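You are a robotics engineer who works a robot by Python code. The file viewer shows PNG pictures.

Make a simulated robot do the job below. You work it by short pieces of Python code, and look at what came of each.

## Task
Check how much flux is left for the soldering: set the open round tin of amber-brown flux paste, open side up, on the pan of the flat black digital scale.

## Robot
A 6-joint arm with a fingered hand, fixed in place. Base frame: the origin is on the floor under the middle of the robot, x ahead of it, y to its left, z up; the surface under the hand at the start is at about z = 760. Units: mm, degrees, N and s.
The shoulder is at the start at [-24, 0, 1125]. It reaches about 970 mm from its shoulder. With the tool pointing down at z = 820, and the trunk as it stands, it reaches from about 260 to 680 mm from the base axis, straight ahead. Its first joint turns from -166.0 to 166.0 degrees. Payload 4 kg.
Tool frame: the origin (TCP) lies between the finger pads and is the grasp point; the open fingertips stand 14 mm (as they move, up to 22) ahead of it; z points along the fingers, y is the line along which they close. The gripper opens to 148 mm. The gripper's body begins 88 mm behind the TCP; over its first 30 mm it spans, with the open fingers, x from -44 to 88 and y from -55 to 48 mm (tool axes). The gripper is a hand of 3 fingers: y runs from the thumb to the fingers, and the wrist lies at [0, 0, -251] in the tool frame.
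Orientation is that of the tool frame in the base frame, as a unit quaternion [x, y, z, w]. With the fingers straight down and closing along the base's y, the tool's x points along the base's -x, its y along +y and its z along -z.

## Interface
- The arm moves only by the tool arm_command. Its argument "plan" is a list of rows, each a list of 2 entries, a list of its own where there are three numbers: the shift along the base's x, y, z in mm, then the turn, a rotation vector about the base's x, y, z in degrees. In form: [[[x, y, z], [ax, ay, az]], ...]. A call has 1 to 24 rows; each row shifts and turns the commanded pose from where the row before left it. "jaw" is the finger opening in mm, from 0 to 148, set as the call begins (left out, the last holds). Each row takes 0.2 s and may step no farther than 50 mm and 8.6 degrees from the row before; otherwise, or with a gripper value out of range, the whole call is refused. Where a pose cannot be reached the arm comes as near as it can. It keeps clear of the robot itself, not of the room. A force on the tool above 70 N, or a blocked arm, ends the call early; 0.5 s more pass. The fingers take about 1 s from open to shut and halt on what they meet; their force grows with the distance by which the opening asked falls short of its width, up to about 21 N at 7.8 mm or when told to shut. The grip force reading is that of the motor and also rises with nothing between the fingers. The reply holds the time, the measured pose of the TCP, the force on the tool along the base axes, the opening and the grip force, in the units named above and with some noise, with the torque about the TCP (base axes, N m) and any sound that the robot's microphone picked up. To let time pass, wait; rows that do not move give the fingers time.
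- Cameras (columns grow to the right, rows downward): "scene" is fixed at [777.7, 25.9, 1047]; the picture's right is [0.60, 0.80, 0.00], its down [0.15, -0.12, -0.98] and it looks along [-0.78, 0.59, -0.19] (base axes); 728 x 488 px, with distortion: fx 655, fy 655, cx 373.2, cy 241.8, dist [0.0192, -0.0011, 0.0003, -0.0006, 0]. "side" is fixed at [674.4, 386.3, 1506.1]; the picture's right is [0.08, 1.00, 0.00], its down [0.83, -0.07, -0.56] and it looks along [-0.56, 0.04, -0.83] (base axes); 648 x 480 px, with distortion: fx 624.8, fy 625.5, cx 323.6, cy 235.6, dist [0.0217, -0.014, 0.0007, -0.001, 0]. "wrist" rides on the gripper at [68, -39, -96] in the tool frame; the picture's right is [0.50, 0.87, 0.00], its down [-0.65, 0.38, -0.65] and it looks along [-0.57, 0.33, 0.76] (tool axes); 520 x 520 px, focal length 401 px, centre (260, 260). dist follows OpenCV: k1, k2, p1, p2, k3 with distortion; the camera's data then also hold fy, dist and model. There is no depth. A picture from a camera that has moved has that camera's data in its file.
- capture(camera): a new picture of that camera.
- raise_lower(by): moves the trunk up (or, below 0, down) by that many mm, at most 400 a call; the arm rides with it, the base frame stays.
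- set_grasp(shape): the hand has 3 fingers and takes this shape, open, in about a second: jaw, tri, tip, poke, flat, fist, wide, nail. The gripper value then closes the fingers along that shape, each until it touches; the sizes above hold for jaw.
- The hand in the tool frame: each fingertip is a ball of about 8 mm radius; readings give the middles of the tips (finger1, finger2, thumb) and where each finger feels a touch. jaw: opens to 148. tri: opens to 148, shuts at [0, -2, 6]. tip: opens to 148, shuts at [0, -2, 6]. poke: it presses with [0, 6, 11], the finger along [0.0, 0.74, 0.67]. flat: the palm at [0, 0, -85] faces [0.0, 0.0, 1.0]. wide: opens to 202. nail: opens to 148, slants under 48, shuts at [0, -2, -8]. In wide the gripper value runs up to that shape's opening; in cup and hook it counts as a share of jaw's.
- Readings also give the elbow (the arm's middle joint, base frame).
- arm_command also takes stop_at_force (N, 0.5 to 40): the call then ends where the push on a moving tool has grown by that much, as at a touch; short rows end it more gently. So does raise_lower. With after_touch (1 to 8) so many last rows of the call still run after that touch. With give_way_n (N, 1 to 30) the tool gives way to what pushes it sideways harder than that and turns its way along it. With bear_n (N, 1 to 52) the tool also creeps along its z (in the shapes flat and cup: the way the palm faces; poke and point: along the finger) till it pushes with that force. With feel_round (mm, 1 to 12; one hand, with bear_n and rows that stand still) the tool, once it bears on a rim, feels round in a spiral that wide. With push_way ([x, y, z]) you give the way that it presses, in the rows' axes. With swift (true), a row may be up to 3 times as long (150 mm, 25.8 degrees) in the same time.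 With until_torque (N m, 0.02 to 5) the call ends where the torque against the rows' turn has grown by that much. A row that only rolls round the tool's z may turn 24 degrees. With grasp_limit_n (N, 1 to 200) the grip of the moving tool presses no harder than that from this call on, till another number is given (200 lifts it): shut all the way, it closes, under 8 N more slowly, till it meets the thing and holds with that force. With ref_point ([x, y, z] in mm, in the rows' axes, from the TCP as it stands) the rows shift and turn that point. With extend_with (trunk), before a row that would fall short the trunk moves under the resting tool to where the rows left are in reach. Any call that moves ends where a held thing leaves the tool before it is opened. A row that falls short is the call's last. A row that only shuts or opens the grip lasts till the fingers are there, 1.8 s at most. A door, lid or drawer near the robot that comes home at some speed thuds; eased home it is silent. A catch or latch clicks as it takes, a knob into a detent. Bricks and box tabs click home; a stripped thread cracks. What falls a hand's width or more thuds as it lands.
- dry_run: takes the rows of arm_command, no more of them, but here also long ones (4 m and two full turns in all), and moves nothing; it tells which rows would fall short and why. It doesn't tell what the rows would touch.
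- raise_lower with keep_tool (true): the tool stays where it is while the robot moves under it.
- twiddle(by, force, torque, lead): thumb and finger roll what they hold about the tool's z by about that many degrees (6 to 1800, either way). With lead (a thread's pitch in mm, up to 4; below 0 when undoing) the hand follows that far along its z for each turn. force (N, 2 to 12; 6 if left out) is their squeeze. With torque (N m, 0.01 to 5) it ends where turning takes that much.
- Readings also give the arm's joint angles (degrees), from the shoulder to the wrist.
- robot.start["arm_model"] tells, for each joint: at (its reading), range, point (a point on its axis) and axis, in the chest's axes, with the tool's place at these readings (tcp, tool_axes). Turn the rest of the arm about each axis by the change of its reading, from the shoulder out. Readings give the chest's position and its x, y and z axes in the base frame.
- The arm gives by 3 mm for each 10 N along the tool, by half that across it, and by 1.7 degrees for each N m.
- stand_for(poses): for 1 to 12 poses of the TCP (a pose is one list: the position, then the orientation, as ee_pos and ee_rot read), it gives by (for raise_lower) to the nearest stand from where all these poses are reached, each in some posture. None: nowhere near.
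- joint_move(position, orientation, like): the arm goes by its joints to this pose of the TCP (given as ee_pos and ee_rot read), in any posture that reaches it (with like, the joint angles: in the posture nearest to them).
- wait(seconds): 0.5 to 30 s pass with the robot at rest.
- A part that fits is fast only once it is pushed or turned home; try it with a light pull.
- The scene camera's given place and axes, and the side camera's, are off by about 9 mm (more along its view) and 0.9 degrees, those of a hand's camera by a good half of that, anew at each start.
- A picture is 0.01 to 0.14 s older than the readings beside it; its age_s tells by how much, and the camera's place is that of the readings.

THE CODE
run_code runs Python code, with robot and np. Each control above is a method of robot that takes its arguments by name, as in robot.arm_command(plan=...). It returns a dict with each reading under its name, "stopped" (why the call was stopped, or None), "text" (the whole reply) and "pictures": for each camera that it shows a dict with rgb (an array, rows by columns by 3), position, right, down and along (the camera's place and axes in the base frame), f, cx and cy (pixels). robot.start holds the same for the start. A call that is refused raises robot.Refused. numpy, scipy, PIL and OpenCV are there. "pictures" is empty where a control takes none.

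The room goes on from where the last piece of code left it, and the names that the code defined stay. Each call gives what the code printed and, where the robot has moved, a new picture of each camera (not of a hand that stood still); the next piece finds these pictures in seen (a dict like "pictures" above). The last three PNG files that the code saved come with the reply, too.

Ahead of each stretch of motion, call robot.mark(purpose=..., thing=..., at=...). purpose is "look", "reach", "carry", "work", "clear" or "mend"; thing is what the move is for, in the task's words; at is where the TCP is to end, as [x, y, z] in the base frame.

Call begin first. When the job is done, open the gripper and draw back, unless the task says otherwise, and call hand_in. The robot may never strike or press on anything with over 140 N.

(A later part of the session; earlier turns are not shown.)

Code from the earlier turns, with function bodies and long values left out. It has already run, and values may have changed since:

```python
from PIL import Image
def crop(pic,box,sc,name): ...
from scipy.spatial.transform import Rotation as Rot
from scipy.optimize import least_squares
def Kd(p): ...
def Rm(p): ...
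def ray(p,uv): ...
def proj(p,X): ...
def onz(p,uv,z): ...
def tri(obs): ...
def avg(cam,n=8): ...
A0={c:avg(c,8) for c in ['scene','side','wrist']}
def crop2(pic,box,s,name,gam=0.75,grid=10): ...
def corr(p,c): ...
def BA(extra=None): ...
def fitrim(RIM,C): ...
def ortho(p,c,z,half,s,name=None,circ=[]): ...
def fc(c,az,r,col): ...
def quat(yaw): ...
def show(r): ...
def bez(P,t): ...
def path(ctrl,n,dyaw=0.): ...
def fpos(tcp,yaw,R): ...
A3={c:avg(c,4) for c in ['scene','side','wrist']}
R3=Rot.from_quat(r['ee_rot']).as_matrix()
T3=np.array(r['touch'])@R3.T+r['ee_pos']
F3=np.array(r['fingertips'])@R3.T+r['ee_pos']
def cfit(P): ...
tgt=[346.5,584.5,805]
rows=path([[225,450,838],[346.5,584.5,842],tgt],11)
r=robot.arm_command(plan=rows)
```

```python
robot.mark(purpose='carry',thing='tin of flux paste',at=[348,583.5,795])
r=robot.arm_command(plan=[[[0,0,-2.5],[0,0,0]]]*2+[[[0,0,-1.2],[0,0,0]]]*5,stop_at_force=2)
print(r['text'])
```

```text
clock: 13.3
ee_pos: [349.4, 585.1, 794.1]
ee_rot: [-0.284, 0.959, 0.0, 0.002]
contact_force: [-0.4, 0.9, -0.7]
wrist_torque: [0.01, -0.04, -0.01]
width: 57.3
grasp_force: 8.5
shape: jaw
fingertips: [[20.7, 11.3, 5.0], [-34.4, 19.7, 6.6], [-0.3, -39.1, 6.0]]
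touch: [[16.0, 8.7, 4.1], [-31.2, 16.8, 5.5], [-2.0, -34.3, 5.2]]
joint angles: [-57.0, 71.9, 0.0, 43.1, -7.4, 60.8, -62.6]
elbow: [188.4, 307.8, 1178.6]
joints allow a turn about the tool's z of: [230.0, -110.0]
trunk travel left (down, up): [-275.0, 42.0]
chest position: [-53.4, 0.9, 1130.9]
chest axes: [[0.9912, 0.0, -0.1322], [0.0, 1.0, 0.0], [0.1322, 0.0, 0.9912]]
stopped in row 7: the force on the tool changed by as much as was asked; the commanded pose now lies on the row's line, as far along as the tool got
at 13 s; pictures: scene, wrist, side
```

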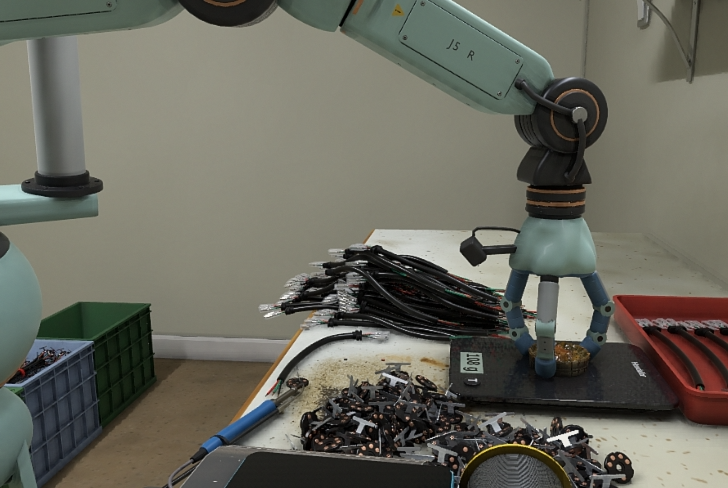

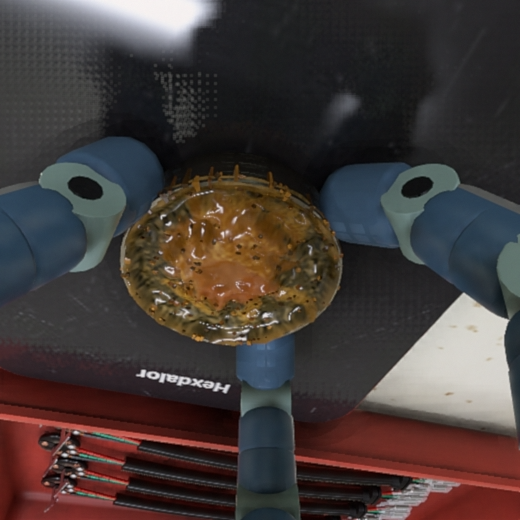

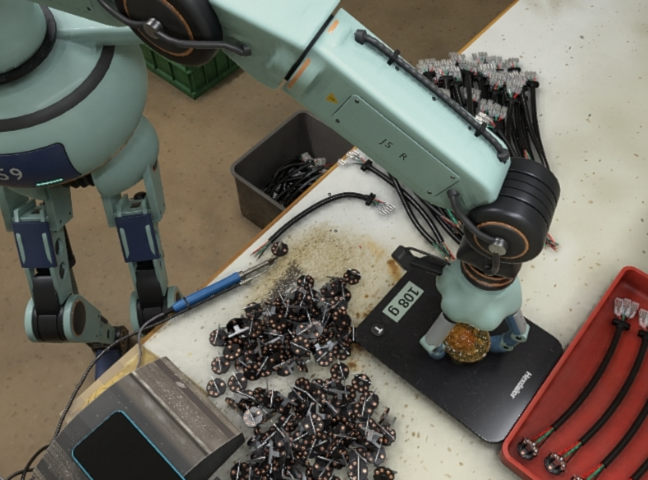

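```python
robot.mark(purpose='clear',thing='tin of flux paste',at=[300,520,915])
r=robot.arm_command(plan=[[[0,0,0],[0,0,0]]],jaw=90)
show(r); print(r.get('touch'))
if r['width']>84 and not r.get('touch'):
    cmd=np.array(r['ee_pos'],float)
    rows=path([cmd+[0,0,60],cmd+[0,0,95],[300,520,915]],8)
    r=robot.arm_command(plan=rows)
    print(r['text'])
```

```text
stopped None
clock 14.5
ee_pos [349.5, 585.1, 793.9]
ee_rot [-0.284, 0.959, 0.0, 0.002]
contact_force [0.1, 0.0, 0.7]
width 90.2
grasp_force 0.0
fingertips [[46.1, 26.4, 5.7], [-46.6, 26.8, 5.3], [0.1, -52.9, 5.9]]
None
clock: 16.5
ee_pos: [298.0, 518.2, 914.3]
ee_rot: [-0.283, 0.959, 0.002, 0.002]
contact_force: [0.0, -0.2, -0.2]
wrist_torque: [-0.01, 0.0, 0.0]
width: 90.1
grasp_force: 0.0
shape: jaw
fingertips: [[46.1, 26.4, 5.7], [-46.6, 26.8, 5.3], [0.1, -52.9, 5.9]]
joint angles: [-58.8, 45.3, 0.0, 77.3, -8.2, 53.4, -59.5]
elbow: [155.1, 249.5, 1339.4]
joints allow a turn about the tool's z of: [230.0, -110.0]
trunk travel left (down, up): [-275.0, 42.0]
chest position: [-53.4, 0.8, 1130.9]
chest axes: [[0.9912, 0.0, -0.1322], [0.0, 1.0, 0.0001], [0.1322, -0.0001, 0.9912]]
at 17 s; pictures: scene, wrist, side
```

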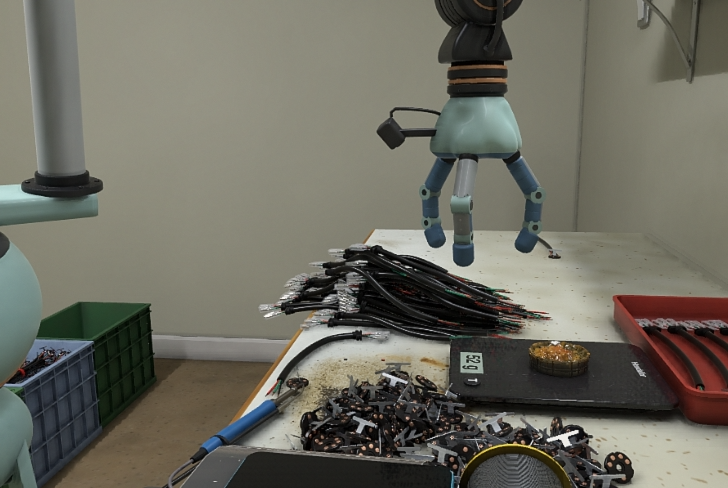

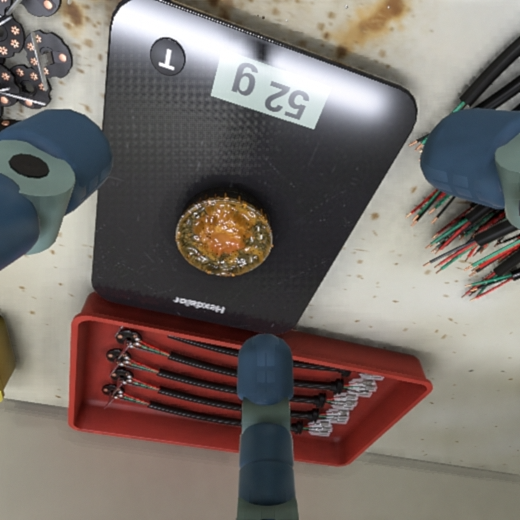

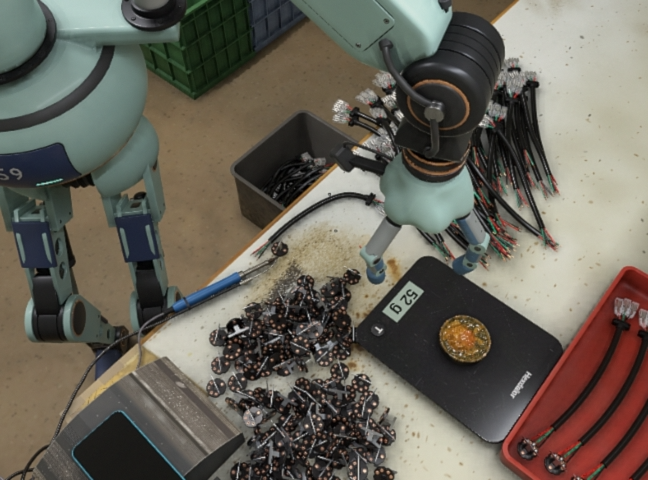

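```python
A4={c:avg(c,6) for c in ['scene','side']}
Image.fromarray(np.hstack([crop2(A0['side'],(230,190,400,340),4,None,grid=20),crop2(A4['side'],(230,190,400,340),4,None,grid=20)])).save('a.png')
Image.fromarray(np.vstack([crop2(A0['scene'],(260,310,700,440),3,None,grid=20),crop2(A4['scene'],(260,310,700,440),3,None,grid=20)])).save('b.png')
d=np.abs(A4['side']['rgb'].astype(int)-A0['side']['rgb']).max(2)
Image.fromarray(np.clip(d*3,0,255).astype(np.uint8)).save('c.png')
```

```text
at 17 s; pictures: a.png, b.png, c.png
```

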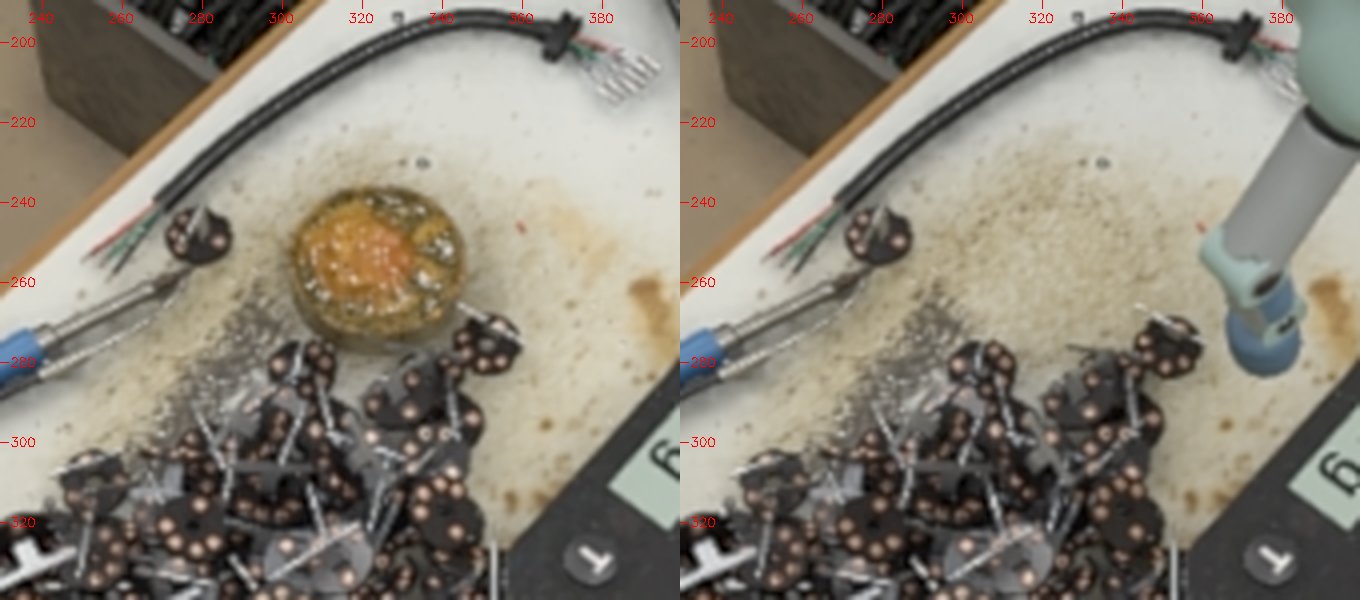

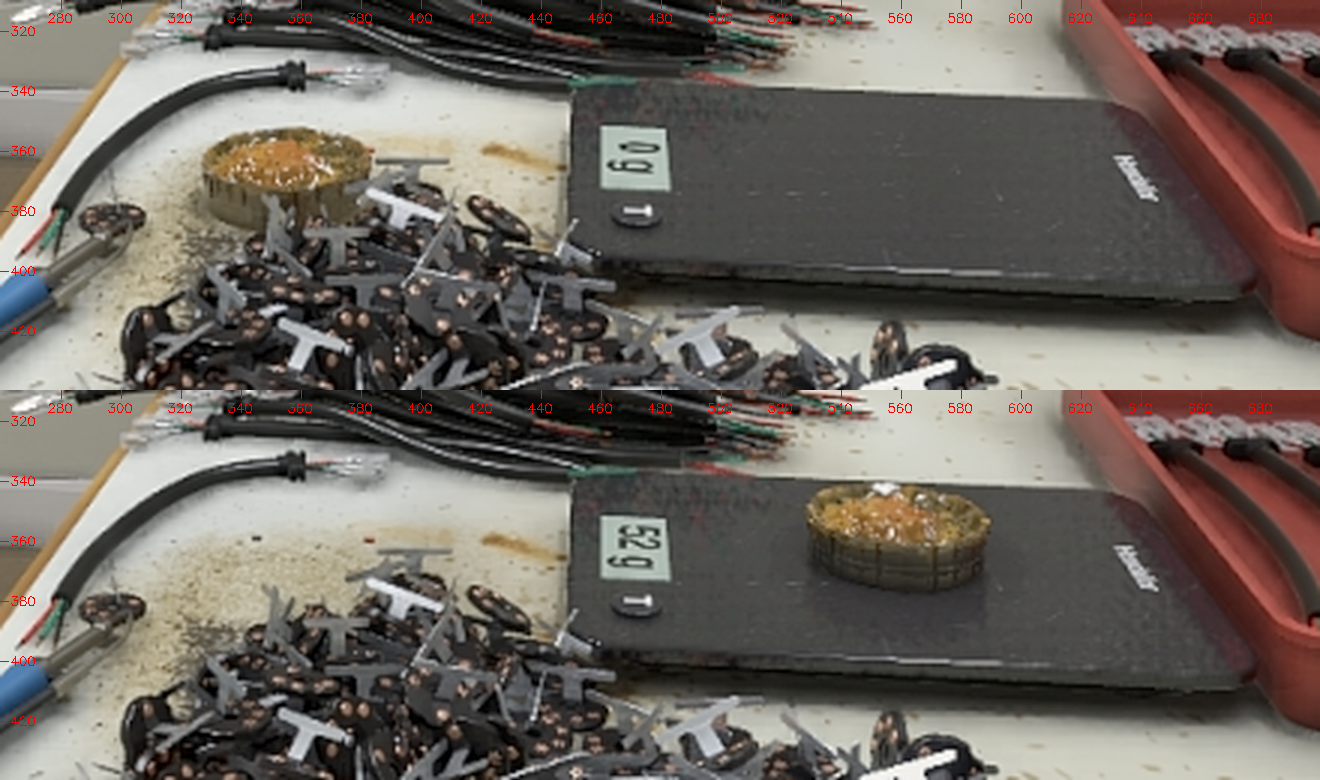

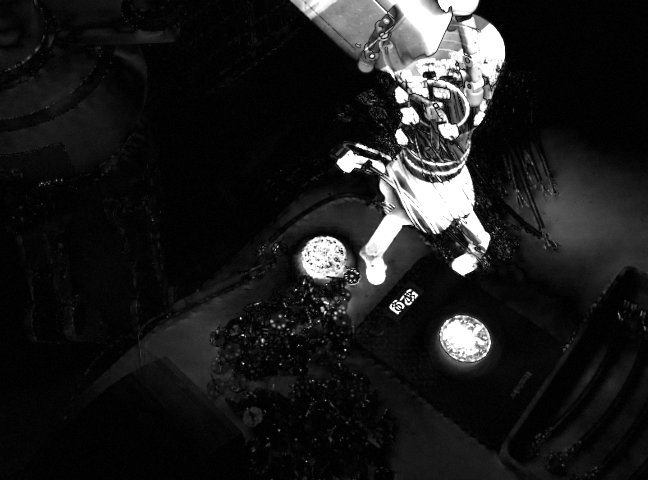

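Request:
hand_in()

```text
Handed in.
```

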